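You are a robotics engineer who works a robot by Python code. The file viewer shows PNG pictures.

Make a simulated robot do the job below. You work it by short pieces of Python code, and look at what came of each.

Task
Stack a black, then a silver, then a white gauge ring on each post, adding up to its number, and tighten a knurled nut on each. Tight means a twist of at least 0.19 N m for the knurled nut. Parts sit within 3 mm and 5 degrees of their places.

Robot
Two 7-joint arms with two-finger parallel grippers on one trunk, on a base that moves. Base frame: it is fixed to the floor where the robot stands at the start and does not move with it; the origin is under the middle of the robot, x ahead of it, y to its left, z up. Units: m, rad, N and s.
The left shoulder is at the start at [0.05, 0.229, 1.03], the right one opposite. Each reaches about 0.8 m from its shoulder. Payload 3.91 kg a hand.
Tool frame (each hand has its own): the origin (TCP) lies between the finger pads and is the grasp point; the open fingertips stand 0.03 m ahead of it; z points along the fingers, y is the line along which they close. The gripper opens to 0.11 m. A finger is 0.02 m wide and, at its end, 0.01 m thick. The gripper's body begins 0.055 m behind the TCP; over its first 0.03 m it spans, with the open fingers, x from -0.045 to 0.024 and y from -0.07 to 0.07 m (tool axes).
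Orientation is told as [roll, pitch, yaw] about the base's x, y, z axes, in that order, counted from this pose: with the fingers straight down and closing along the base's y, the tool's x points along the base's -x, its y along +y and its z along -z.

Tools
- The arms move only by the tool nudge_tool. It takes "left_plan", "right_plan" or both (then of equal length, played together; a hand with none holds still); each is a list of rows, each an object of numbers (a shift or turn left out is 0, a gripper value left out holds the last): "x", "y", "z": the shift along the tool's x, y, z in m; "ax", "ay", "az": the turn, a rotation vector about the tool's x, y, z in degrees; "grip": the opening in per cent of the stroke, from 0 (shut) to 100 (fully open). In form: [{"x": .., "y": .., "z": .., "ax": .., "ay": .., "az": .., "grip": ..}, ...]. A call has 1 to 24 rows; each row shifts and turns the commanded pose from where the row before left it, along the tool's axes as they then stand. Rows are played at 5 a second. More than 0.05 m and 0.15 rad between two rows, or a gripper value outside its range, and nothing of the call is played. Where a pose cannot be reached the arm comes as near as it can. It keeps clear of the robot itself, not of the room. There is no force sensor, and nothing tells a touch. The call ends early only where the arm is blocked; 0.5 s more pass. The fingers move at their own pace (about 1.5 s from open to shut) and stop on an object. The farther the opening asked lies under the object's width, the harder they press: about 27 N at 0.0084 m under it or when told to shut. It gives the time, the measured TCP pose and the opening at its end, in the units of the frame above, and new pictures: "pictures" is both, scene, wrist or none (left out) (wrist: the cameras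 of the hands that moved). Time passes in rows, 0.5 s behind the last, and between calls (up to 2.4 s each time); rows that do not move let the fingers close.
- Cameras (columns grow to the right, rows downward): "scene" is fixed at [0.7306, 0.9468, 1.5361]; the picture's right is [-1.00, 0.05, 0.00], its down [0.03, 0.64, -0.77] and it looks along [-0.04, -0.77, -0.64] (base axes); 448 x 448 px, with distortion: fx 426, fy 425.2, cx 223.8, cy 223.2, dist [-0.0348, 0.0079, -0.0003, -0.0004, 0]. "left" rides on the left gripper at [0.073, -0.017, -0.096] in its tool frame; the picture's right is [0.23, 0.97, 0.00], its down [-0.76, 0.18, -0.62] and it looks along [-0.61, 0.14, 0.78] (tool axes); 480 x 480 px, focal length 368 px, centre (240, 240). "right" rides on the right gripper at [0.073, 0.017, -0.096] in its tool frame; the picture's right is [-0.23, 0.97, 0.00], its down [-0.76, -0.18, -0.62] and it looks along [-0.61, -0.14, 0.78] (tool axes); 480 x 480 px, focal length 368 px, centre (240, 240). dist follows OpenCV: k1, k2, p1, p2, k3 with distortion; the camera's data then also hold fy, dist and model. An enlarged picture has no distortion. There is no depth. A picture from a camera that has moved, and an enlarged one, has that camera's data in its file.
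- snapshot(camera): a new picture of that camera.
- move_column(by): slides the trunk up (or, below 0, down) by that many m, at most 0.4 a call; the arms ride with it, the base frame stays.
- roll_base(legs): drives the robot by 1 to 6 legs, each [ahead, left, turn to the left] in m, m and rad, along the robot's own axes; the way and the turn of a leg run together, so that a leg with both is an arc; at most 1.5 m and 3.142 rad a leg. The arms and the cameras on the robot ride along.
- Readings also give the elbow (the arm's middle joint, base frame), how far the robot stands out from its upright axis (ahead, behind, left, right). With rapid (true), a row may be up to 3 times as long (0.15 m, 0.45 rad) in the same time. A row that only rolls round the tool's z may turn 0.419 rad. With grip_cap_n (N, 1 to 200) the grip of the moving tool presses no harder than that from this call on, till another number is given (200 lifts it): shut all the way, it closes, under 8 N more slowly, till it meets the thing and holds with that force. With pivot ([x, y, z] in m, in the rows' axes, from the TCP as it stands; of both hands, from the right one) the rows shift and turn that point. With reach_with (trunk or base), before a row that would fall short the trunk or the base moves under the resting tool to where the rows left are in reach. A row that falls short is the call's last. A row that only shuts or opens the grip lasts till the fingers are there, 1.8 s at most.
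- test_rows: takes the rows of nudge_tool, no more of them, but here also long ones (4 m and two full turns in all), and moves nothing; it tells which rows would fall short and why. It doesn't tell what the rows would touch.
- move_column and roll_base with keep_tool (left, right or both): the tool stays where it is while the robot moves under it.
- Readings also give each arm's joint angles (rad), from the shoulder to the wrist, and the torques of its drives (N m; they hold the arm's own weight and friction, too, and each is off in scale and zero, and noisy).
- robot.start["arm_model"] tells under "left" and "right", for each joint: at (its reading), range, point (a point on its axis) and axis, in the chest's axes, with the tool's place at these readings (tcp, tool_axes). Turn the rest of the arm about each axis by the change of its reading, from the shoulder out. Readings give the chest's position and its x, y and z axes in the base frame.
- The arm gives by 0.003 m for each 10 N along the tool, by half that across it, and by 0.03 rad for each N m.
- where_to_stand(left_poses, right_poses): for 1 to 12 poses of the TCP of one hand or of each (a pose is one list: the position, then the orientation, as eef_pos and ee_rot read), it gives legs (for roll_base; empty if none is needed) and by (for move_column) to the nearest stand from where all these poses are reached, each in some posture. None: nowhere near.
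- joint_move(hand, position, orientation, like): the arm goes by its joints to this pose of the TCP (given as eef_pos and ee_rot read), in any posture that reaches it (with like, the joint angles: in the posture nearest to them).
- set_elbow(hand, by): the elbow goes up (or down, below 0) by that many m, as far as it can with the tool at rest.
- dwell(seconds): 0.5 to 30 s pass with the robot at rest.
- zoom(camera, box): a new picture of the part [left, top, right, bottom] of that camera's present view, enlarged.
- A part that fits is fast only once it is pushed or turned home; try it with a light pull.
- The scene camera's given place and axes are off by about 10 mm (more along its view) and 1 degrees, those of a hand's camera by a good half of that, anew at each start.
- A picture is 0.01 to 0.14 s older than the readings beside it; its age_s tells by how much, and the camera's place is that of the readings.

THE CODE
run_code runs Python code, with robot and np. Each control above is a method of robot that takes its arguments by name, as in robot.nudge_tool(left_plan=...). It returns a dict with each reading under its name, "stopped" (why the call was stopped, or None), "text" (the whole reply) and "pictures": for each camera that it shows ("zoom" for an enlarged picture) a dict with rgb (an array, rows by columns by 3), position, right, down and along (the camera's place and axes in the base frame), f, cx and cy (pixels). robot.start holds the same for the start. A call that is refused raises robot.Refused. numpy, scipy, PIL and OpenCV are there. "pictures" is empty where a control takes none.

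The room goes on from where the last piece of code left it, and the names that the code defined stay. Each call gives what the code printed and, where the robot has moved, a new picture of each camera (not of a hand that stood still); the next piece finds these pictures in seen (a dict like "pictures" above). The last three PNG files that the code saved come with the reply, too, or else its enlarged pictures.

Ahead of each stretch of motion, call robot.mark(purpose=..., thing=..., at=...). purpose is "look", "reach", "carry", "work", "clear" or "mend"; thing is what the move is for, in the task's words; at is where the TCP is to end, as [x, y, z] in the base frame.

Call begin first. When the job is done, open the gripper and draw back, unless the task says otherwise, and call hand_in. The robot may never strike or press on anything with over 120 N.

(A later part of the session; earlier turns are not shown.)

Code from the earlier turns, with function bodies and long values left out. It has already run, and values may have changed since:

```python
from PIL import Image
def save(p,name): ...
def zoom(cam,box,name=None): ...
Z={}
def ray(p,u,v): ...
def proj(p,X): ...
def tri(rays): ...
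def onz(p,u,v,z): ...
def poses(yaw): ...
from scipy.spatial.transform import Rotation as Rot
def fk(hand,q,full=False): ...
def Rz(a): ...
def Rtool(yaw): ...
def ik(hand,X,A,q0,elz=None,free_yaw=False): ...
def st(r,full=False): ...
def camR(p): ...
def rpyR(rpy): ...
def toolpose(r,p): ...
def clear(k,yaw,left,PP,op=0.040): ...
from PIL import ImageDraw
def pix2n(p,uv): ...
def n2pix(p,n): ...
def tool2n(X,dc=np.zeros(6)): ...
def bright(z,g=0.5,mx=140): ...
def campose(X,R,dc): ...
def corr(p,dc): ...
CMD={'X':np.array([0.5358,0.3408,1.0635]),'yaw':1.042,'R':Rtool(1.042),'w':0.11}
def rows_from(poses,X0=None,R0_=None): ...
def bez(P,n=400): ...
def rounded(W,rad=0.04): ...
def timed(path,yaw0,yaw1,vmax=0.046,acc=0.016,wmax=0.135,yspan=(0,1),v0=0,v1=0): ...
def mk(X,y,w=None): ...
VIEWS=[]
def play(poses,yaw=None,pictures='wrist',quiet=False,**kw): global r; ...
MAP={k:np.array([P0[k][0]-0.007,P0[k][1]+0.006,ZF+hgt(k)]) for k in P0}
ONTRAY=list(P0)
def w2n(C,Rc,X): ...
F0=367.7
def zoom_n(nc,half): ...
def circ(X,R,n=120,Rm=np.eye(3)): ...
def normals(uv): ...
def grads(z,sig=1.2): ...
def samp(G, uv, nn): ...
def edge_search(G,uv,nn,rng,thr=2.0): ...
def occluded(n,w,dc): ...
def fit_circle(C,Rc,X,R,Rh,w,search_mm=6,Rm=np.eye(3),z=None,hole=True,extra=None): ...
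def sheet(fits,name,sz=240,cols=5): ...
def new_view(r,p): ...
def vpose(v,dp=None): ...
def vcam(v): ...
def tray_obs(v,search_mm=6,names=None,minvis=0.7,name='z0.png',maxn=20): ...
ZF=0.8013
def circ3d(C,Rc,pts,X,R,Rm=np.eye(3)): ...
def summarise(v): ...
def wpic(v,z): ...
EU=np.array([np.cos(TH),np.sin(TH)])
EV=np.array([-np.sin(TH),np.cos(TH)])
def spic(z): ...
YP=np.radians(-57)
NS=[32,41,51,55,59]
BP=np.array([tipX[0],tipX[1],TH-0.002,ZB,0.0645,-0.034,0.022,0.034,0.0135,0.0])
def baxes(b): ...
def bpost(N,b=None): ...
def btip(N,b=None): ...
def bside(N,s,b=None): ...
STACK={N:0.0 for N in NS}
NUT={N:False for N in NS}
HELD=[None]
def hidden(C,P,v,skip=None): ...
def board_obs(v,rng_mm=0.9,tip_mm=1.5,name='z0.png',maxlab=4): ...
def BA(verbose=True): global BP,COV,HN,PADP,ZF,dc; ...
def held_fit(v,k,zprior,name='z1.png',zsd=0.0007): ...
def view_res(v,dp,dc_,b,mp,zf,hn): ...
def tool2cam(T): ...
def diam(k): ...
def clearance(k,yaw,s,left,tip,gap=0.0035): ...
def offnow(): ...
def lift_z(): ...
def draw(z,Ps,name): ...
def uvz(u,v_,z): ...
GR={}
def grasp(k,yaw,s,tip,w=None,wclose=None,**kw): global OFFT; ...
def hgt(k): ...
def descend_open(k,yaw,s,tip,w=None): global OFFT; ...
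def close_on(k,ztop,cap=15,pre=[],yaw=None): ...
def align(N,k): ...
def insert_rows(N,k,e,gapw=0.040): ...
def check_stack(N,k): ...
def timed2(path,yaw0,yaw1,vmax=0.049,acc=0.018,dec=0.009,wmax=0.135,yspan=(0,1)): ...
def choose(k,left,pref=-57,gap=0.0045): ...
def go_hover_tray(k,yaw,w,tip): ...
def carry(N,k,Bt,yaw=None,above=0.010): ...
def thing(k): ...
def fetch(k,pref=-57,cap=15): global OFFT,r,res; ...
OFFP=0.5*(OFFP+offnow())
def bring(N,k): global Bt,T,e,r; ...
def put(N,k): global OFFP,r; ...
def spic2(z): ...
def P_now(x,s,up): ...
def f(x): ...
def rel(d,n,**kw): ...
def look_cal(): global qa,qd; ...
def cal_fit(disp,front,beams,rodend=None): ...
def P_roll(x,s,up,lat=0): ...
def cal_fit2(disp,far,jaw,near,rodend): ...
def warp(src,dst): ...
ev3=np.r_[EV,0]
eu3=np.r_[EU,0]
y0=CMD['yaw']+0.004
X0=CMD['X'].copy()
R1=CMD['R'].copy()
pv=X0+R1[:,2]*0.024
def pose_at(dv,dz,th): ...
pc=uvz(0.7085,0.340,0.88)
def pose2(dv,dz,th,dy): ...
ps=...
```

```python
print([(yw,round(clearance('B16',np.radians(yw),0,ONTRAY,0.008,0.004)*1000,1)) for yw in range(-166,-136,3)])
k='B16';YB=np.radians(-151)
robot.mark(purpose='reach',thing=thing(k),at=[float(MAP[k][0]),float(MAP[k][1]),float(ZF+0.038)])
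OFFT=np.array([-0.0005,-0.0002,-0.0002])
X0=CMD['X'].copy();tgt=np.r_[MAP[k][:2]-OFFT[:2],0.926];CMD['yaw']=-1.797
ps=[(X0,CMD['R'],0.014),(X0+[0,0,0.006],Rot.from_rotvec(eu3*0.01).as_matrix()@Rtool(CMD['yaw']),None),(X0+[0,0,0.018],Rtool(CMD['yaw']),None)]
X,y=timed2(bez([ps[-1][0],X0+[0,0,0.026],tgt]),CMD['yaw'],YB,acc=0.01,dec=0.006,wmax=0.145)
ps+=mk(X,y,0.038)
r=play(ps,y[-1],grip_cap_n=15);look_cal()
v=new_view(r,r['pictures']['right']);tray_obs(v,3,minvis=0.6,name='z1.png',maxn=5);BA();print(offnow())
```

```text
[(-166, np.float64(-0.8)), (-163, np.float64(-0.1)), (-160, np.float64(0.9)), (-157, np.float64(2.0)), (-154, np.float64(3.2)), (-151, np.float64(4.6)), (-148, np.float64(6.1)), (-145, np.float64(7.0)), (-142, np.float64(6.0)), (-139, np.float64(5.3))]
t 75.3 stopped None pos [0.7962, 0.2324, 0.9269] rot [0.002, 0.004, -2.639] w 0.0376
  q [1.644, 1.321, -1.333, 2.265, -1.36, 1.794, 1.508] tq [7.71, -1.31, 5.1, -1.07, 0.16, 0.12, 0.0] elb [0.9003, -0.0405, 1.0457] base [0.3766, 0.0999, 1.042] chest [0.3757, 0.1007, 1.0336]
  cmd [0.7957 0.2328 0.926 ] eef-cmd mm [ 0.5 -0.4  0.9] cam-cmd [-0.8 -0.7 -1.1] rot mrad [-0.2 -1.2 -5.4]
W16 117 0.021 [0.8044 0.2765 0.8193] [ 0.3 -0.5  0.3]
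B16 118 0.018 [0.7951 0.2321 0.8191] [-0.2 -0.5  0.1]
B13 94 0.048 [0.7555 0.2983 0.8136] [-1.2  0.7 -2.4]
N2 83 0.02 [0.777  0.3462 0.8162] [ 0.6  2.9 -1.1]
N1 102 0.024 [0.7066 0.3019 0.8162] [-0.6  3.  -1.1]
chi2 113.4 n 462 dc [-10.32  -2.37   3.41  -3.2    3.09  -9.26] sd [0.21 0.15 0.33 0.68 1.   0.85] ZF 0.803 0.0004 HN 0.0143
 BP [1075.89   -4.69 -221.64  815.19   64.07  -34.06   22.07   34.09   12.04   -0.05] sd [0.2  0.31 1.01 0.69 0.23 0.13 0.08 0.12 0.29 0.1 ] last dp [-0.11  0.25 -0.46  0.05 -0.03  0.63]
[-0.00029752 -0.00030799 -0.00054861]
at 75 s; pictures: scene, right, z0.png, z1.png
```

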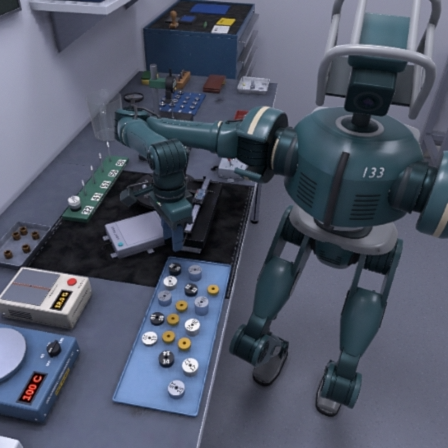

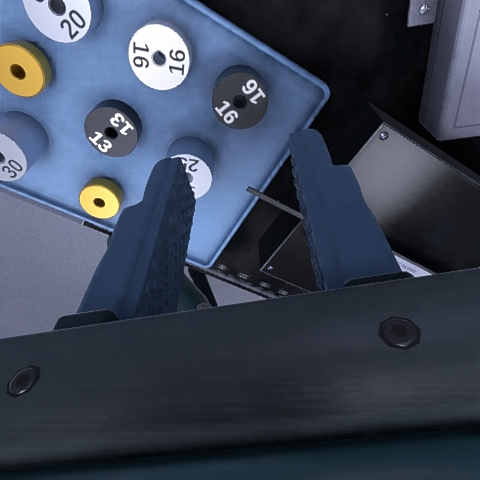

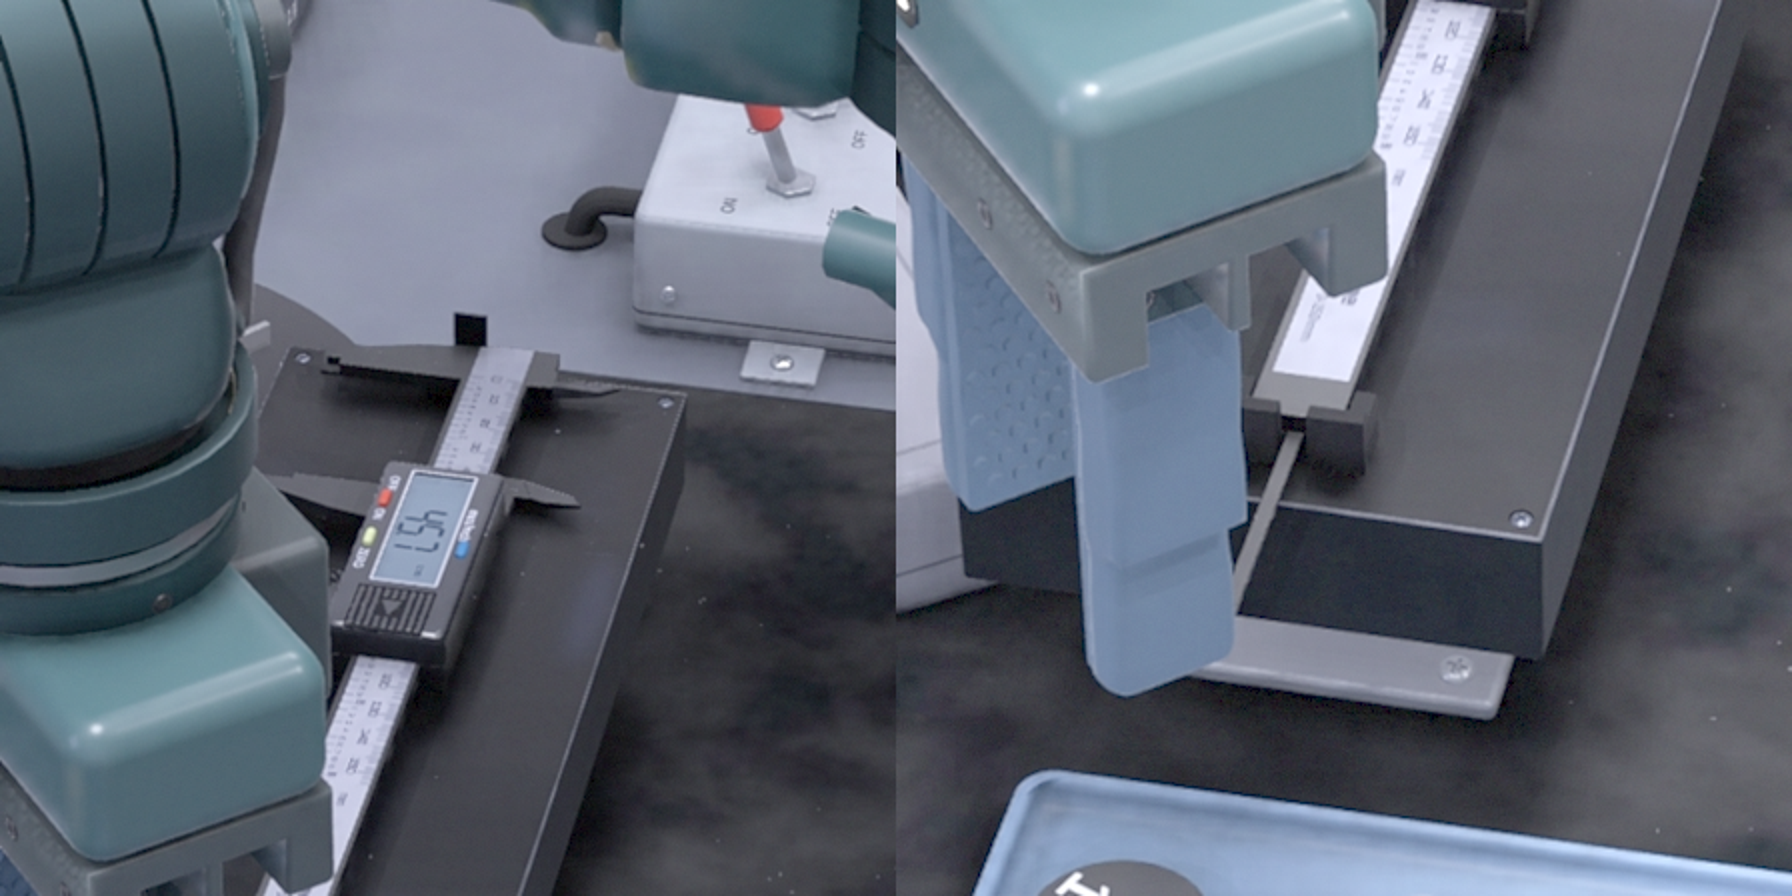

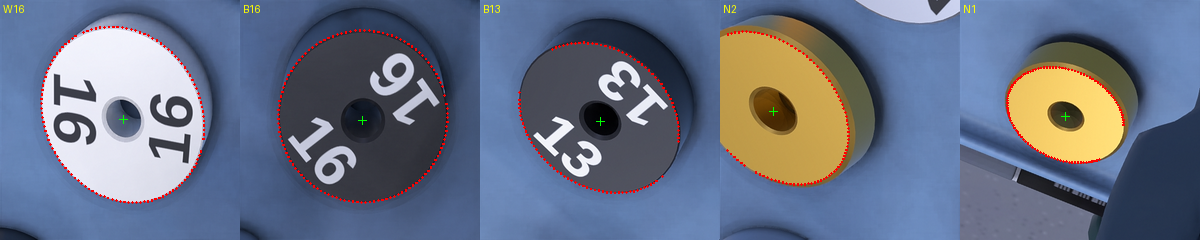

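```python
RODEND=onz(wpic(v,dict(f=F0,cx=240,cy=240)),248,187.5,0.879);print('rod end',RODEND[:2]@EU,RODEND[:2]@EV)
def rod_clear(k,yaw,gap=0.0045):
    ex=-np.array([np.cos(yaw),np.sin(yaw)]);ey=np.array([-np.sin(yaw),np.cos(yaw)]);i=diam(k)/2;o=i+gap+0.0155
    pts=[uvz(0.708,v_,0)[:2] for v_ in np.arange(0.35,0.391,0.002)]+[uvz(u_,0.355,0)[:2] for u_ in np.arange(0.664,0.76,0.003)]
    d=np.array(pts)-MAP[k][:2];dx=np.maximum(np.abs(d@ex)-0.0102,0);b=np.abs(d@ey);dy=np.maximum(np.maximum(i-b,b-o),0)
    return np.hypot(dx,dy).min()-0.0015
print('rod clearance',rod_clear('B16',np.radians(-146)),'S25',[(yw,round(rod_clear('S25',np.radians(yw))*1000)) for yw in range(-110,50,15)])
def down_and_check(k,yaw,tip):
    global r,OFFT
    cur=offnow();assert np.abs(cur).max()<0.004,cur
    g=np.r_[MAP[k][:2],ZF+tip+0.03];tgt=g-(0.7*cur+0.3*OFFT)
    X,y=timed(bez([CMD['X'],np.r_[tgt[:2],CMD['X'][2]-0.008],tgt]),CMD['yaw'],yaw,acc=0.007,vmax=0.016,yspan=(0,0.4))
    r=play(mk(X,y),yaw,quiet=True);assert not r['stopped']
    v=new_view(r,r['pictures']['right']);tray_obs(v,3,minvis=0.6,name=None,maxn=4);BA(False);off=offnow()
    Xt,Rt=vpose(v);P_=(MAP[k]-Xt)@Rt;print(' part in tool',(P_*1000).round(1),'off',(off*1000).round(1),'dp',(v['dp']*1000).round(1),'tq',r['right_joint torques'])
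    assert k in [o[0] for o in v['obs']] and np.abs(P_[:2]).max()<0.002 and abs(P_[2]-(0.03+tip-hgt(k)))<0.002
    OFFT=off;return P_
P_=down_and_check('B16',np.radians(-146),0.008)
res=close_on('B16',P_[2]-0.0005)
```

```text
rod end 0.712864043018756 0.3876725139046092
rod clearance 0.010428041754028488 S25 [(-110, 0), (-95, 9), (-80, 16), (-65, 21), (-50, 16), (-35, 14), (-20, 14), (-5, 14), (10, 8), (25, 2), (40, -1)]
 part in tool [-0.8  0.2 22.2] off [ 0.2  0.3 -0.2] dp [ 0.4  0.2  0.5 -0.   0.1 -1.1] tq [7.55, 0.16, 4.94, 0.14, 0.14, 0.01, 0.0]
t 78.3 stopped None pos [0.7952, 0.2325, 0.8415] rot [0.003, 0.003, -2.548] w 0.0295
  q [1.442, 1.354, -1.442, 2.309, -1.592, 1.593, 1.398] tq [7.59, -0.25, 5.03, 0.21, 0.1, -0.03, 0.05] elb [0.9016, -0.0506, 1.0265] base [0.3766, 0.0999, 1.042] chest [0.3757, 0.1007, 1.0336]
  cmd [0.7955 0.2327 0.8414] eef-cmd mm [-0.3 -0.2  0.1] cam-cmd [-0.2 -0.5 -1.4] rot mrad [-0.6 -1.5  1. ]
held B16 top [-0.96  0.07 21.53] bottom [-0.92  0.05 37.53] tilt mrad [0.8 2.8] n [46, 41, 37, 120] med [0.004, 0.012, -0.005, -0.012]
at 78 s; pictures: scene, right, z1.png
```

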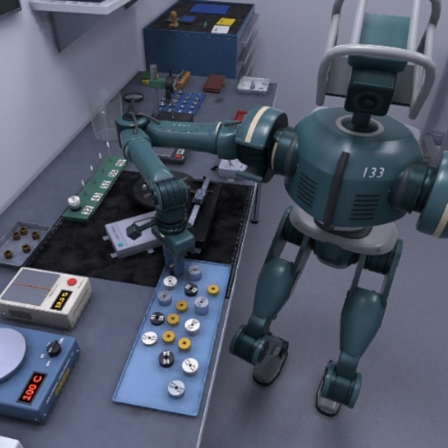

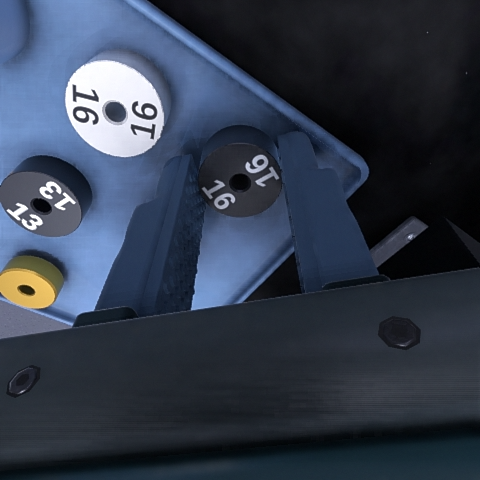

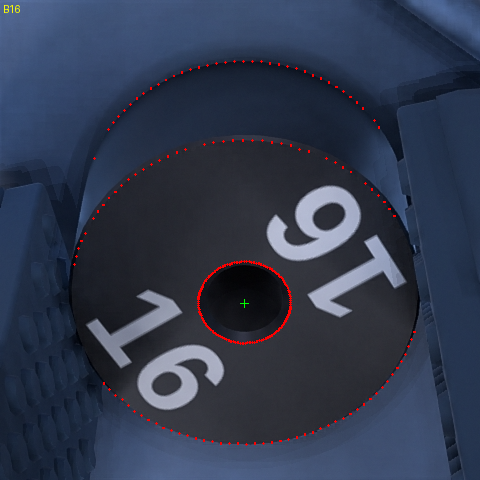

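```python
qs=spic(dict(Z['f']))
def fuv(u,v_,z): P_=onz(qs,u,v_,z);return (round(P_[:2]@EU,3),round(P_[:2]@EV,3))
print('scale',[fuv(*p_,0.85) for p_ in[(38,328),(153,345),(125,410),(0,385)]],'hotplate',[fuv(*p_,0.87) for p_ in[(0,427),(125,445)]],'turntable',[fuv(*p_,0.84) for p_ in[(222,200),(270,170),(270,228)]],'beaker',fuv(181,104,0.80),'gauge',[fuv(*p_,0.80) for p_ in[(245,103),(310,110)]],'nut tray',[fuv(*p_,0.82) for p_ in[(42,250),(85,258),(42,320)]])
BOX={'stand':(0.662,0.760,0.10,0.357,0.874),'caliper':(0.675,0.755,0.10,0.28,0.895),'beam':(0.694,0.722,0.28,0.348,0.886),'rod':(0.705,0.714,0.348,0.390,0.880),
 'light':(0.76,0.94,0.20,0.40,0.84),'turn':(0.76,0.95,0.0,0.22,0.875),'scale':(0.88,1.07,0.47,0.66,0.87),'hotplate':(0.84,1.1,0.66,0.9,0.895),'beaker':(1.07,1.21,-0.30,-0.16,0.97),'wall':(1.28,2,-2,2,3)}
def hand_pts(w,k=None,Tz=None):
    P_=[[x,sy*(w/2+t),z] for x in(-0.0102,0,0.0102) for sy in(-1,1) for t,z in[(0,0.03),(0.0056,0.03),(0.0112,0.03),(0.015,0.002)]]
    P_+=[[x,y_,-0.055] for x in(-0.045,-0.01,0.024) for y_ in np.linspace(-0.07,0.07,9)]+[[x,y_,-0.08] for x in(0.06,0.095) for y_ in(-0.005,0.04)]
    if k: P_+=[[diam(k)/2*np.cos(a),diam(k)/2*np.sin(a),Tz+hgt(k)] for a in np.arange(16)*np.pi/8]
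    return np.array(P_)
def path_clear(ps,k=None,Tz=None,w=0.04,skipN=None):
    worst=(1,None);prev=(CMD['X'],CMD['R']);HP=hand_pts(w,k,Tz)
    for i,(X_,R_,_) in enumerate(ps):
        for f_ in np.linspace(0.125,1,8):
            Rm=prev[1]@Rot.from_rotvec(Rot.from_matrix(prev[1].T@R_).as_rotvec()*f_).as_matrix();W_=prev[0]+(X_-prev[0])*f_+HP@Rm.T;u=W_[:,:2]@EU;v_=W_[:,:2]@EV
            for nm,(u0,u1,v0,v1,zt) in BOX.items():
                dd=np.sqrt(np.maximum(np.maximum(u0-u,u-u1),0)**2+np.maximum(np.maximum(v0-v_,v_-v1),0)**2+np.maximum(W_[:,2]-zt,0)**2).min()
                if dd<worst[0]: worst=(dd,nm,i)
            for N in NS:
                if N==skipN: continue
                dh=np.linalg.norm(W_[:,:2]-bpost(N)[:2],axis=1)
                for R_c,zt in[(0.003,btip(N)[2]),(0.015,BP[3]+STACK[N]+(0.024 if NUT[N] else 0))]:
                    dd=np.hypot(np.maximum(dh-R_c,0),np.maximum(W_[:,2]-zt,0)).min()
                    if dd<worst[0] and zt>BP[3]: worst=(dd,f'post{N}',i)
        prev=(X_,R_)
    return worst
def carry_path(N,k,Bt,yaw=None,above=0.010):
    yaw=YP if yaw is None else yaw
    tgt=btip(N)+[0,0,above]-Rtool(yaw)@Bt-OFFP;X0=CMD['X'];low=max(Bt[2],0.03);near=X0[:2]@EV<0.47
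    z1=0.918+low if near else 0.905+low;zt=max(z1,tgt[2]+0.04)
    if k=='B16': W=[X0,X0+[0,0,0.03],np.r_[X0[:2]+EU*0.075,z1],np.r_[tgt[:2],zt],tgt];rad=[0.012,0.04,zt-tgt[2]-0.01];ys=(0.25,0.95)
    else: W=[X0,np.r_[X0[:2],z1],np.r_[tgt[:2],zt],tgt];rad=[0.04 if near else 0.06,zt-tgt[2]-0.01];ys=(0.2 if near else 0.1,0.9)
    X,y=timed2(rounded(W,rad),CMD['yaw'],yaw,yspan=ys,dec=0.008,wmax=0.145)
    return mk(X,y),y[-1]
def carry(N,k,Bt,**kw):
    ps,yw=carry_path(N,k,Bt,**kw);c=path_clear(ps,k,Bt[2]-hgt(k),diam(k),skipN=N);print(' rows',len(ps),'clear',c);assert c[0]>MINC[0]
    return play(ps,yw)
MINC=[0.008];OFFP=np.array([-0.0005,-0.0003,0.0]);RELAX=[np.array([-0.0002,0.0008,-0.0002])]
ps,yw=carry_path(41,'B16',res[1]);print(len(ps),path_clear(ps,'B16',0.0215,0.03,41));print(np.array([[p_[0][:2]@EU,p_[0][:2]@EV,p_[0][2]] for p_ in ps]).round(3))
```

```text
scale [(np.float64(1.053), np.float64(0.496)), (np.float64(0.888), np.float64(0.497)), (np.float64(0.877), np.float64(0.604)), (np.float64(1.047), np.float64(0.596))] hotplate [(np.float64(0.995), np.float64(0.666)), (np.float64(0.845), np.float64(0.663))] turntable [(np.float64(0.916), np.float64(0.146)), (np.float64(0.862), np.float64(0.037)), (np.float64(0.813), np.float64(0.206))] beaker (np.float64(1.154), np.float64(-0.245)) gauge [(np.float64(1.016), np.float64(-0.279)), (np.float64(0.866), np.float64(-0.277))] nut tray [(np.float64(1.164), np.float64(0.309)), (np.float64(1.087), np.float64(0.315)), (np.float64(1.08), np.float64(0.455))]
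19 (np.float64(0.001969534495148806), 'rod', 0)
[[0.726 0.399 0.85 ]
 [0.73  0.399 0.874]
 [0.75  0.399 0.899]
 [0.772 0.399 0.922]
 [0.794 0.396 0.943]
 [0.82  0.381 0.955]
 [0.843 0.36  0.956]
 [0.866 0.338 0.956]
 [0.89  0.317 0.956]
 [0.913 0.295 0.956]
 [0.936 0.273 0.956]
 [0.959 0.252 0.956]
 [0.982 0.23  0.956]
 [1.005 0.208 0.956]
 [1.028 0.187 0.956]
 [1.046 0.17  0.948]
 [1.051 0.165 0.931]
 [1.051 0.165 0.92 ]
 [1.051 0.165 0.916]]
at 78 s; pictures: none, as the robot has not moved
```

```python
MINC=[0.0015];bring(41,'B16');MINC=[0.008]
```

```text
rows 19 clear (np.float64(0.001969534495148806), 'rod', 0)
t 82.5 stopped None pos [1.0611, -0.0674, 0.9144] rot [0.002, 0.0, -0.999] w 0.0291
  q [1.253, 1.995, -1.196, 1.48, -1.449, 1.663, -1.59] tq [0.7, 3.29, 6.12, -0.64, 0.25, -0.02, 0.02] elb [0.7964, -0.2073, 1.076] base [0.3766, 0.0999, 1.042] chest [0.3761, 0.1005, 1.0333]
  cmd [ 1.0617 -0.0661  0.9159] eef-cmd mm [-0.6 -1.3 -1.5] cam-cmd [-1.  -2.  -1.7] rot mrad [ 0.1 -2.  -1.5]
chi2 148.2 n 516 dc [-10.21  -2.35   3.3   -3.47   3.1   -8.97] sd [0.2  0.14 0.32 0.64 0.98 0.83] ZF 0.803 0.0003 HN 0.0138
 BP [1075.8    -4.6  -221.74  815.3    64.04  -34.03   22.06   34.08   12.02   -0.05] sd [0.2  0.28 0.99 0.64 0.21 0.12 0.07 0.11 0.27 0.1 ] last dp [ 0.34  0.06  0.77 -0.55  0.06 -0.66]
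held B16 top [-0.89  0.05 21.67] bottom [-0.86  0.03 37.67] tilt mrad [1.2 2.1] n [43, 45, 41, 120] med [-0.008, 0.018, -0.004, 0.0]
bottom - tip [ 0.08 -1.34  9.05] off [-0.48 -1.61 -0.85] nlab 30
at 82 s; pictures: scene, right, z0.png
```

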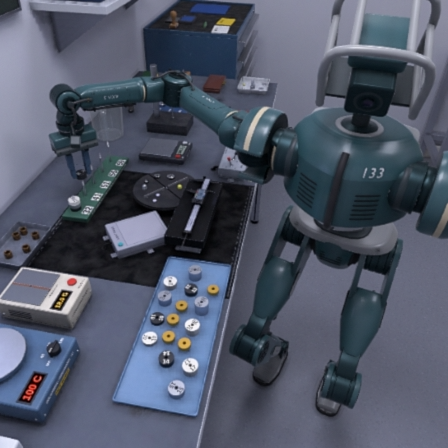

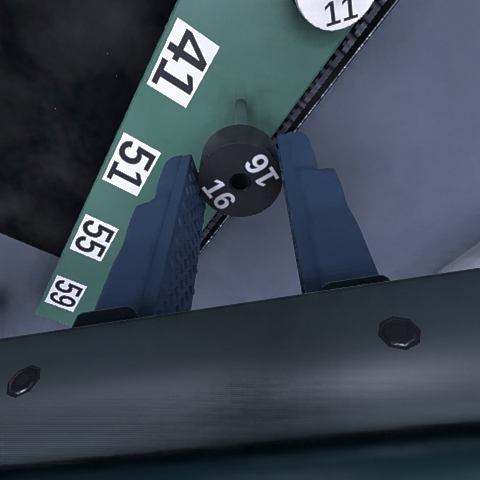

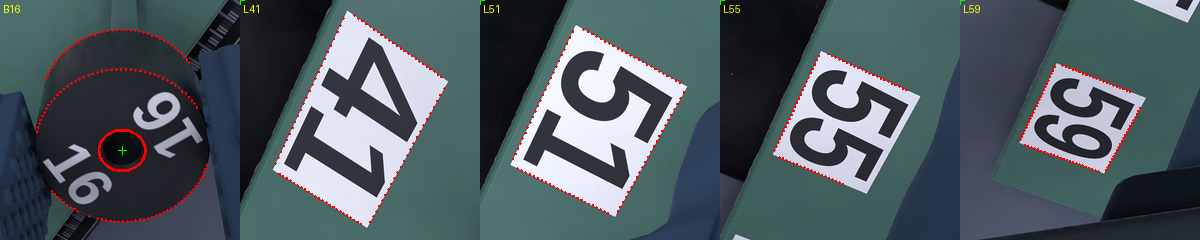

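```python
def foot_check(N,name='z1.png'):
    v=VIEWS[-1];C,Rc=vcam(v);F=bpost(N);z=zoom_n(w2n(C,Rc,F+[0,0,0.004])[0],40)
    im=Image.fromarray(bright(z,0.8,160)).resize((960,960),Image.BICUBIC);d=ImageDraw.Draw(im)
    for u,v_ in 2*n2pix(z,w2n(C,Rc,circ(F,0.003,24))): d.ellipse([u-1.5,v_-1.5,u+1.5,v_+1.5],fill=(255,0,0))
    s_=np.cross([0,0,1],F-C);s_/=np.linalg.norm(s_)
    for sg in(-1,1):
        for u,v_ in 2*n2pix(z,w2n(C,Rc,F+sg*0.003*s_+np.linspace(0,0.03,12)[:,None]*[0,0,1])): d.ellipse([u-1.5,v_-1.5,u+1.5,v_+1.5],fill=(255,255,0))
    im.crop((280,240,680,640)).resize((600,600),Image.BICUBIC).save(name)
foot_check(41)
```

```text
at 82 s; pictures: z1.png
```

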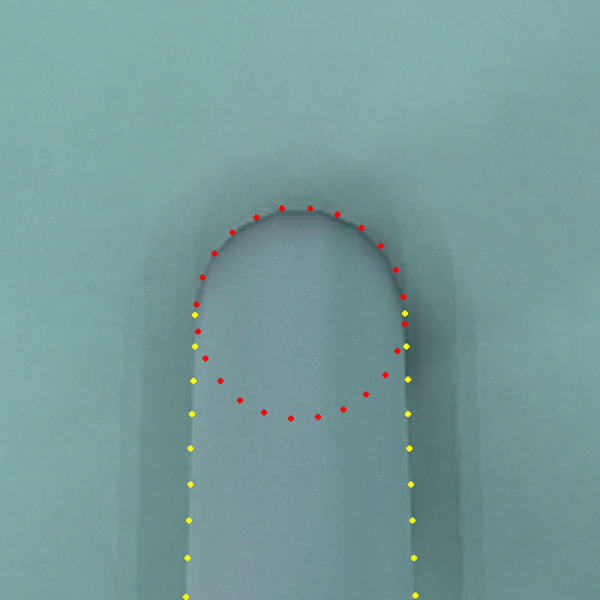

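```python
put(41,'B16')
```

```text
t 84.7 stopped None pos [1.0615, -0.0662, 0.8531] rot [0.002, 0.0, -0.999] w 0.04
  q [1.237, 1.995, -1.381, 1.508, -1.428, 1.464, -1.585] tq [0.81, 4.05, 6.31, -1.01, 0.26, 0.11, -0.05] elb [0.7971, -0.2066, 1.0725] base [0.3766, 0.0999, 1.042] chest [0.3761, 0.1005, 1.0334]
  cmd [ 1.0618 -0.0652  0.8541] eef-cmd mm [-0.3 -1.  -1. ] cam-cmd [-0.1 -0.8 -1.2] rot mrad [-0.1 -0.7 -4.8]
chi2 157.5 n 544 dc [-10.19  -2.37   3.3   -3.58   3.22  -8.99] sd [0.2  0.14 0.32 0.63 0.96 0.83] ZF 0.803 0.0003 HN 0.0138
 BP [1075.84   -4.73 -221.82  815.38   64.04  -34.07   22.06   34.08   11.94   -0.  ] sd [0.19 0.25 0.98 0.59 0.18 0.11 0.07 0.1  0.2  0.06] last dp [-0.12  0.67 -0.51 -0.37 -0.17  1.49]
top ring - expected [0.04 0.57 0.  ] by size [-0.   0.7  0.3] n 105
relax [ 0.17  1.4  -0.76]
at 85 s; pictures: scene, right, z0.png
```

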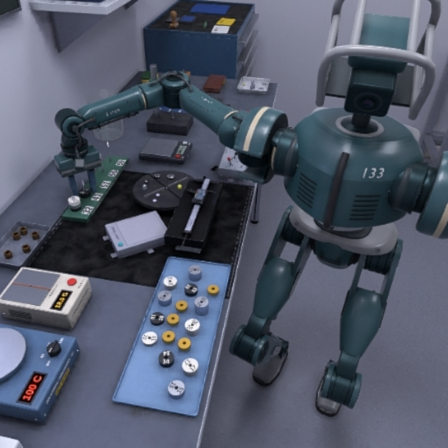

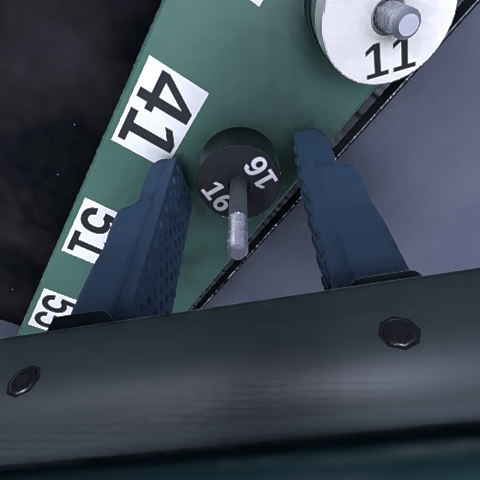

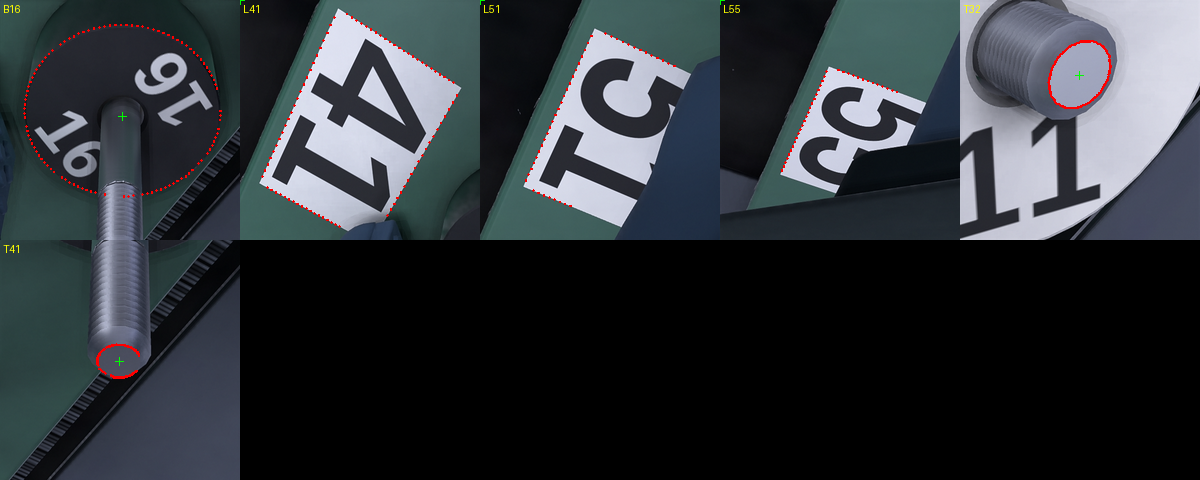

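```python
def choose(k,left,pref=-57,gap=0.0045):
    h=hgt(k);best=None
    for tip in ([0.003] if h<0.0145 else [0.003,0.007] if h<0.0195 else [max(0.007,h-0.014)]):
        for yw in range(-150,40,2):
            m=min(clearance(k,np.radians(yw),0,left,tip,gap),rod_clear(k,np.radians(yw),gap)-0.006)
            sc_=min(m*1000,6)-0.012*abs(yw-pref)-(0.8 if tip==0.007 and h<0.0175 else 0)
            if best is None or sc_>best[0]: best=(sc_,yw,tip,m)
    return best[1:]
def go_hover_tray(k,yaw,w,tip):
    X0=CMD['X'];near=max(hgt(j) for j in ONTRAY if np.linalg.norm(MAP[j][:2]-MAP[k][:2])<0.085);close=MAP[k][:2]@EV<0.47
    tgt=np.r_[MAP[k][:2]-OFFT[:2],ZF+near+0.03+0.018]
    zclear=max(btip(N)[2]+(0.006 if NUT[N] else 0) for N in NS if np.linalg.norm(bpost(N)[:2]-X0[:2])<0.03)+0.034
    z1=0.95 if close else 0.94;zt=max(z1,zclear+0.03)
    path=rounded([X0,np.r_[X0[:2],zt],np.r_[tgt[:2],z1],tgt],[zt-zclear,0.035 if close else 0.06])
    X,y=timed2(path,CMD['yaw'],yaw,yspan=(0.15,0.85),wmax=0.145)
    ps=mk(X,y,[None]*4+[w]*(len(X)-4));N0=min(NS,key=lambda N:np.linalg.norm(bpost(N)[:2]-X0[:2]))
    c=path_clear(ps,w=max(w,CMD['w']),skipN=N0);print(' rows',len(ps),'clear',c);assert c[0]>MINC[0]
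    return ps,y[-1]
def fetch(k,pref=-57,cap=15):
    global r,res,OFFT
    yw,tip,m=choose(k,ONTRAY,pref);print(k,'yaw',yw,'tip',tip,'clear',round(m*1000,1));assert m>0.0025
    ps,yw=go_hover_tray(k,np.radians(yw),diam(k)+0.009,tip)
    robot.mark(purpose='reach',thing=thing(k),at=[float(MAP[k][0]),float(MAP[k][1]),float(ZF+tip+0.03)])
    r=play(ps,yw);assert not r['stopped']
    v=new_view(r,r['pictures']['right']);tray_obs(v,3,minvis=0.6,name=None,maxn=5);BA(False);print(' hover off',(offnow()*1000).round(1),[o[0] for o in v['obs']])
    assert k in [o[0] for o in v['obs']]
    P_=down_and_check(k,yw,tip)
    res=close_on(k,P_[2]-0.0005,cap);assert res is not None
    return res
res=fetch('S15');bring(41,'S15')
```

```text
S15 yaw -64 tip 0.003 clear 6.5
 rows 21 clear (np.float64(0.020137732756816018), 'post32', 0)
t 89.2 stopped None pos [0.7811, 0.5387, 0.8668] rot [0.002, 0.003, -1.12] w 0.0382
  q [1.557, 0.346, -1.449, 1.096, -1.639, 1.667, -0.237] tq [17.21, -0.4, 5.3, 0.86, 0.18, -0.03, 0.04] elb [0.825, 0.2416, 1.031] base [0.3766, 0.0999, 1.042] chest [0.3765, 0.1015, 1.0321]
  cmd [0.7804 0.5384 0.868 ] eef-cmd mm [ 0.7  0.3 -1.2] cam-cmd [ 0.7 -0.8 -0.7] rot mrad [ 0.5 -1.  -0.6]
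 hover off [ 0.1 -0.3 -0.8] ['S15', 'B14']
 part in tool [ 0.5 -1.  17.5] off [ 1.  -0.  -1.2] dp [ 0.8 -0.4  0.2 -0.  -0.   0. ] tq [17.39, -0.55, 5.44, 1.17, 0.28, 0.11, 0.05]
t 91.7 stopped None pos [0.7814, 0.539, 0.8357] rot [0.002, 0.003, -1.12] w 0.029
  q [1.508, 0.347, -1.468, 1.093, -1.663, 1.614, -0.243] tq [17.19, -0.83, 5.29, 0.54, 0.25, 0.05, -0.02] elb [0.8219, 0.243, 1.0159] base [0.3766, 0.0999, 1.042] chest [0.3765, 0.1015, 1.0321]
  cmd [0.7807 0.5388 0.8366] eef-cmd mm [ 0.7  0.2 -0.9] cam-cmd [-1.3 -0.  -1. ] rot mrad [ 0.3 -0.5  0.1]
held S15 top [ 0.19  0.05 17.27] bottom [ 0.21  0.08 32.27] tilt mrad [-2.3  1.1] n [46, 41, 41, 120] med [0.003, 0.003, -0.003, -0.011]
 rows 21 clear (np.float64(0.037575528139175335), 'post51', 20)
t 96.3 stopped None pos [1.0596, -0.0675, 0.9102] rot [0.002, -0.005, -1.002] w 0.029
  q [1.346, 1.986, -1.257, 1.489, -1.492, 1.682, -1.581] tq [0.79, 2.57, 6.23, -0.03, 0.27, -0.03, 0.04] elb [0.7961, -0.2107, 1.0611] base [0.3766, 0.0999, 1.042] chest [0.376, 0.0998, 1.0339]
  cmd [ 1.0623 -0.0665  0.9117] eef-cmd mm [-2.7 -1.  -1.5] cam-cmd [-0.6 -1.7 -2.1] rot mrad [-5.  -4.  -4.3]
chi2 168.6 n 601 dc [-10.21  -2.38   3.32  -3.55   3.26  -8.81] sd [0.2  0.14 0.31 0.6  0.93 0.78] ZF 0.8029 0.0003 HN 0.0138
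 BP [1075.79   -4.73 -221.87  815.33   64.02  -34.06   22.05   34.07   11.94   -0.  ] sd [0.18 0.24 0.94 0.57 0.17 0.1  0.06 0.09 0.2  0.06] last dp [ 0.41 -0.01  0.53  0.08 -0.09 -0.47]
held S15 top [ 0.21  0.04 17.3 ] bottom [ 0.25  0.08 32.3 ] tilt mrad [-2.7  2.9] n [45, 45, 40, 119] med [-0.005, 0.004, -0.001, -0.003]
bottom - tip [-0.59 -0.57  9.84] off [-1.24 -1.38 -1.29] nlab 30
at 96 s; pictures: scene, right, z1.png, z0.png
```

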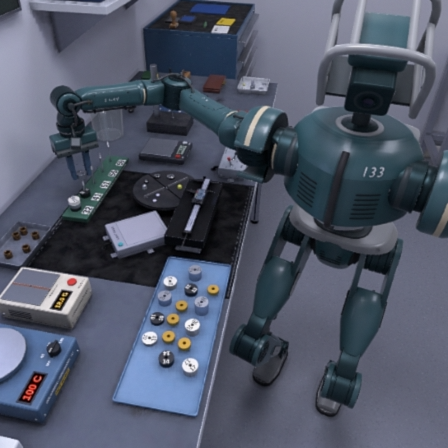

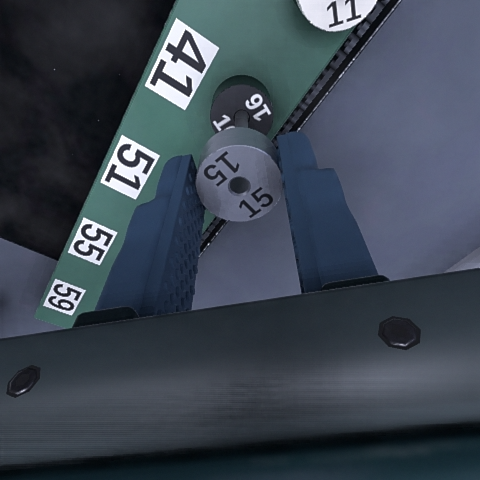

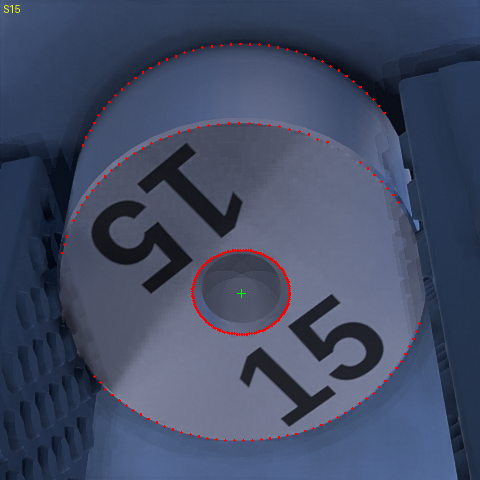

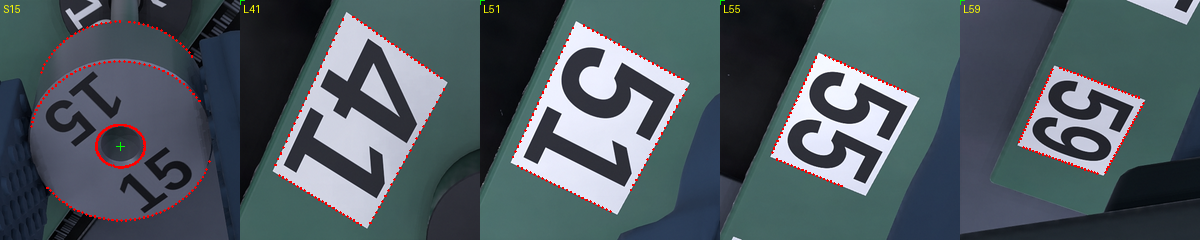

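```python
def check_stack(N,k):
    v=new_view(r,r['pictures']['right']);HELD[0]=None;STACK[N]+=hgt(k)
    board_obs(v,1.5,2,name=None);BA(False);f1=board_obs(v,0.9,1.2,name=None);BA(False)
    C,Rc=vcam(v);top=bpost(N)+[0,0,STACK[N]];f_=fit_circle(C,Rc,top,0.01485,0.00395,v['w'],2,hole=False)
    d=f_['X']-C;e1=C+d*(top[2]-C[2])/d[2]-top;print(' top ring - expected',(e1*1000).round(2),'by size',((f_['X']-top)*1000).round(1),'n',f_['n'],'off',(offnow()*1000).round(1))
    Image.fromarray(r['pictures']['right']['rgb'].astype(np.uint8)).save('placed.png')
    assert np.abs(e1).max()<0.0012 and f_['n']>60 and np.abs(offnow()).max()<0.0035
def align(N,k):
    v=new_view(r,r['pictures']['right']);board_obs(v,1.5,2,name=None);BA(False);f1=board_obs(v,0.9,1.2,name=None);BA(False)
    T,Bt,ff=held_fit(v,k,GR[k],name=None)
    Xt,Rt=vpose(v);e=Xt+Rt@Bt-btip(N);print('bottom - tip',(e*1000).round(2),'off',(offnow()*1000).round(2),'dp',(v['dp']*1000).round(1),'nlab',len(v['lab']),'rot',(Rot.from_matrix(Rt@CMD['R'].T).as_rotvec()*1000).round(1))
    assert len(v['lab'])>=10
    return e,T,Bt
put(41,'S15');res=fetch('W10');bring(41,'W10')
```

```text
t 98.3 stopped None pos [1.0618, -0.0671, 0.8651] rot [0.002, -0.005, -1.002] w 0.0398
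  q [1.33, 1.991, -1.396, 1.504, -1.473, 1.529, -1.58] tq [0.76, 1.97, 6.16, -0.43, 0.24, 0.08, 0.0] elb [0.7961, -0.2056, 1.0641] base [0.3766, 0.0999, 1.042] chest [0.3759, 0.0998, 1.0339]
  cmd [ 1.0629 -0.0666  0.8655] eef-cmd mm [-1.1 -0.5 -0.4] cam-cmd [ 0.4 -1.5 -1.3] rot mrad [-3.8 -5.4 -4.7]
 top ring - expected [0.14 0.03 0.  ] by size [0.  0.3 0.5] n 89 off [-0.9 -1.  -1.4]
relax [ 0.35  0.39 -0.13]
W10 yaw -18 tip 0.003 clear 6.0
 rows 18 clear (np.float64(0.02210372527439823), 'post32', 0)
t 102.3 stopped None pos [0.8368, 0.4258, 0.8656] rot [-0.001, -0.002, -0.317] w 0.0392
  q [1.463, 0.756, -1.353, 1.548, -1.655, 1.714, -1.007] tq [14.01, 0.09, 5.98, 0.62, 0.16, -0.04, -0.01] elb [0.8908, 0.1345, 1.012] base [0.3766, 0.0999, 1.042] chest [0.3754, 0.1022, 1.0354]
  cmd [0.8373 0.4258 0.865 ] eef-cmd mm [-0.5 -0.   0.6] cam-cmd [ 0.4 -0.1 -1.4] rot mrad [-2.  -4.1 -3.8]
 hover off [-0.2  0.1 -0.6] ['N4', 'W10', 'N3', 'S20']
 part in tool [ 0.6 -0.3 23.4] off [ 0.7  0.1 -0.3] dp [-0.2  0.5  0.7 -0.1  0.2  0.1] tq [14.34, 0.17, 6.16, 0.77, 0.17, 0.0, -0.01]
t 104.4 stopped None pos [0.838, 0.426, 0.8355] rot [-0.001, -0.002, -0.317] w 0.0293
  q [1.414, 0.759, -1.372, 1.546, -1.689, 1.66, -1.014] tq [14.36, 0.11, 6.19, 0.61, 0.27, 0.03, -0.02] elb [0.8895, 0.131, 1.0015] base [0.3766, 0.0999, 1.042] chest [0.3754, 0.1022, 1.0354]
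  cmd [0.8381 0.4257 0.8368] eef-cmd mm [-0.1  0.3 -1.3] cam-cmd [ 1.  -0.4 -2.3] rot mrad [-0.9 -3.1 -2.9]
held W10 top [-0.12  0.07 22.22] bottom [-0.09  0.06 32.22] tilt mrad [0.7 2.7] n [46, 45, 41, 104] med [0.011, -0.003, 0.002, -0.005]
 rows 18 clear (np.float64(0.037699018059190736), 'post51', 17)
t 108.9 stopped None pos [1.0626, -0.0652, 0.9115] rot [0.005, 0.0, -0.995] w 0.0293
  q [1.272, 1.991, -1.216, 1.48, -1.457, 1.656, -1.59] tq [0.7, 2.9, 6.43, -0.76, 0.22, 0.11, -0.04] elb [0.7963, -0.207, 1.0703] base [0.3766, 0.0999, 1.042] chest [0.3757, 0.1011, 1.0339]
  cmd [ 1.0628 -0.0662  0.9121] eef-cmd mm [-0.2  1.  -0.6] cam-cmd [-0.5 -1.7 -1.9] rot mrad [ 0.8 -6.6  0.2]
held W10 top [-0.04  0.08 22.12] bottom [ 0.    0.08 32.12] tilt mrad [0.1 4.4] n [41, 41, 41, 120] med [0.004, -0.01, 0.011, -0.008]
bottom - tip [ 0.51  0.95 10.12] off [-0.79 -0.08 -1.5 ] dp [-0.4  0.2 -0.2  0.2  0.1  0.2] nlab 30 rot [ 1.  -6.6  0.4]
at 109 s; pictures: scene, placed.png, z1.png
```

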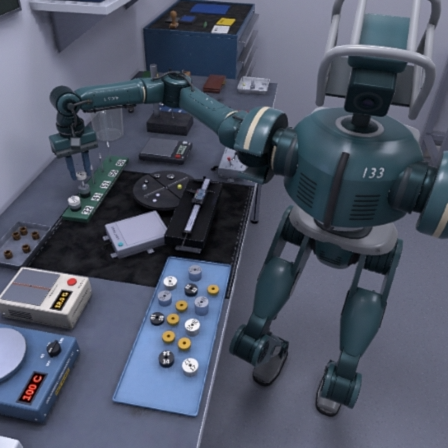

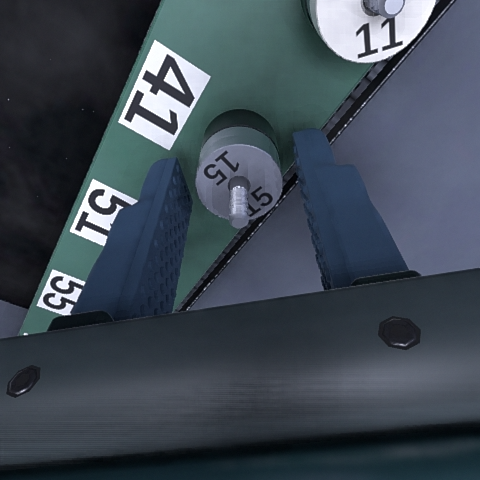

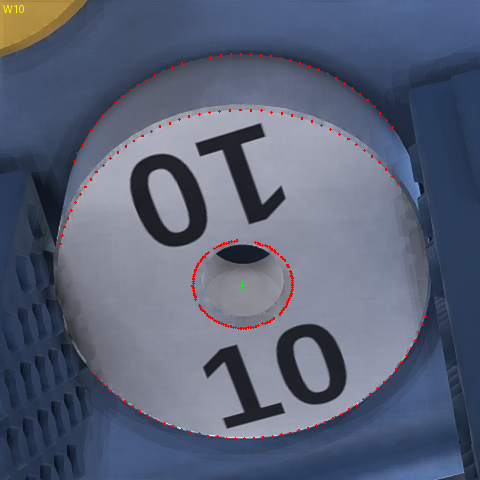

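```python
def rot_trim(n=10):
    E=np.array([Rot.from_matrix(v['cmdR'].T@vpose(v)[1]).as_rotvec() for v in VIEWS[-n:]]);print('tool-frame rot err mrad',(E.mean(0)*1000).round(1),(E.std(0)*1000).round(1))
    CMD['R']=CMD['R']@Rot.from_rotvec(E.mean(0)).as_matrix()
put(41,'W10');rot_trim(12);res=fetch('B14');bring(51,'B14');foot_check(51)
```

```text
t 110.8 stopped None pos [1.0621, -0.0662, 0.88] rot [0.005, 0.0, -0.995] w 0.0404
  q [1.265, 2.0, -1.312, 1.501, -1.443, 1.553, -1.592] tq [0.61, 3.46, 5.77, -0.66, 0.26, -0.03, -0.05] elb [0.7955, -0.2078, 1.0726] base [0.3766, 0.0999, 1.042] chest [0.3756, 0.1011, 1.0339]
  cmd [ 1.0623 -0.0677  0.8805] eef-cmd mm [-0.2  1.5 -0.5] cam-cmd [-1.2  0.1 -0.6] rot mrad [ 0.8 -4.2  0.4]
 top ring - expected [ 0.19 -0.03  0.  ] by size [0.1 0.3 0.6] n 103 off [-0.4  0.2 -0.8]
relax [0.34 0.31 0.66]
tool-frame rot err mrad [-1.4 -2.6  2. ] [1.9 2.2 2. ]
B14 yaw 30 tip 0.003 clear 6.5
 rows 19 clear (np.float64(0.02357606356398883), 'post32', 0)
t 115.0 stopped None pos [0.8011, 0.4752, 0.8701] rot [0.002, -0.002, 0.523] w 0.0394
  q [1.553, 0.583, -1.461, 1.408, -1.602, 1.665, -1.801] tq [15.48, -0.35, 6.0, 0.62, 0.21, 0.0, 0.03] elb [0.8686, 0.1832, 1.0314] base [0.3766, 0.0999, 1.042] chest [0.3756, 0.101, 1.0334]
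  cmd [0.8014 0.4742 0.868 ] eef-cmd mm [-0.3  1.   2.1] cam-cmd [0.3 0.8 0.3] rot mrad [ 3.6 -0.8 -0.3]
 hover off [-0.4  1.   0.7] ['W17', 'N5', 'B14', 'N4']
 part in tool [-0.9  0.  19.3] off [-0.9  0.2  0.6] dp [ 0.2  0.1  0.6 -0.1 -0.   0.1] tq [15.39, -0.1, 6.0, 0.78, 0.2, 0.0, 0.0]
t 117.4 stopped None pos [0.8017, 0.4737, 0.8374] rot [0.002, 0.0, 0.523] w 0.0293
  q [1.501, 0.59, -1.482, 1.419, -1.635, 1.611, -1.801] tq [15.78, -0.83, 6.02, 0.27, 0.25, 0.14, -0.01] elb [0.8688, 0.1814, 1.0189] base [0.3766, 0.0999, 1.042] chest [0.3756, 0.101, 1.0334]
  cmd [0.8023 0.4736 0.8356] eef-cmd mm [-0.6  0.1  1.8] cam-cmd [ 0.5 -0.5  0.9] rot mrad [ 1.1 -2.7  2. ]
held B14 top [-1.17  0.03 19.48] bottom [-1.05  0.02 33.48] tilt mrad [0.7 8.4] n [43, 40, 37, 117] med [-0.023, 0.032, -0.004, 0.006]
 rows 20 clear (np.float64(0.03876749917229979), 'post55', 19)
t 121.8 stopped None pos [1.0468, -0.1279, 0.9224] rot [0.001, 0.001, -0.997] w 0.0293
  q [1.215, 2.135, -1.234, 1.463, -1.388, 1.621, -1.742] tq [-0.39, 3.61, 6.23, -1.28, 0.28, 0.06, -0.02] elb [0.7642, -0.2296, 1.0915] base [0.3766, 0.0999, 1.042] chest [0.375, 0.1002, 1.0341]
  cmd [ 1.0478 -0.129   0.9235] eef-cmd mm [-1.   1.1 -1.1] cam-cmd [-2.  -0.7 -2. ] rot mrad [-1.  -2.2 -0. ]
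held B14 top [-1.02  0.05 19.32] bottom [-0.95  0.05 33.32] tilt mrad [0.3 5.4] n [44, 44, 40, 119] med [-0.006, 0.012, -0.004, -0.003]
bottom - tip [-0.42 -0.34 10.13] off [-1.19 -0.01 -1.58] dp [ 0.3 -0.2 -0.  -0.  -0.1  0.1] nlab 22 rot [-1.  -2.2  0.1]
at 122 s; pictures: scene, right, placed.png, z1.png
```

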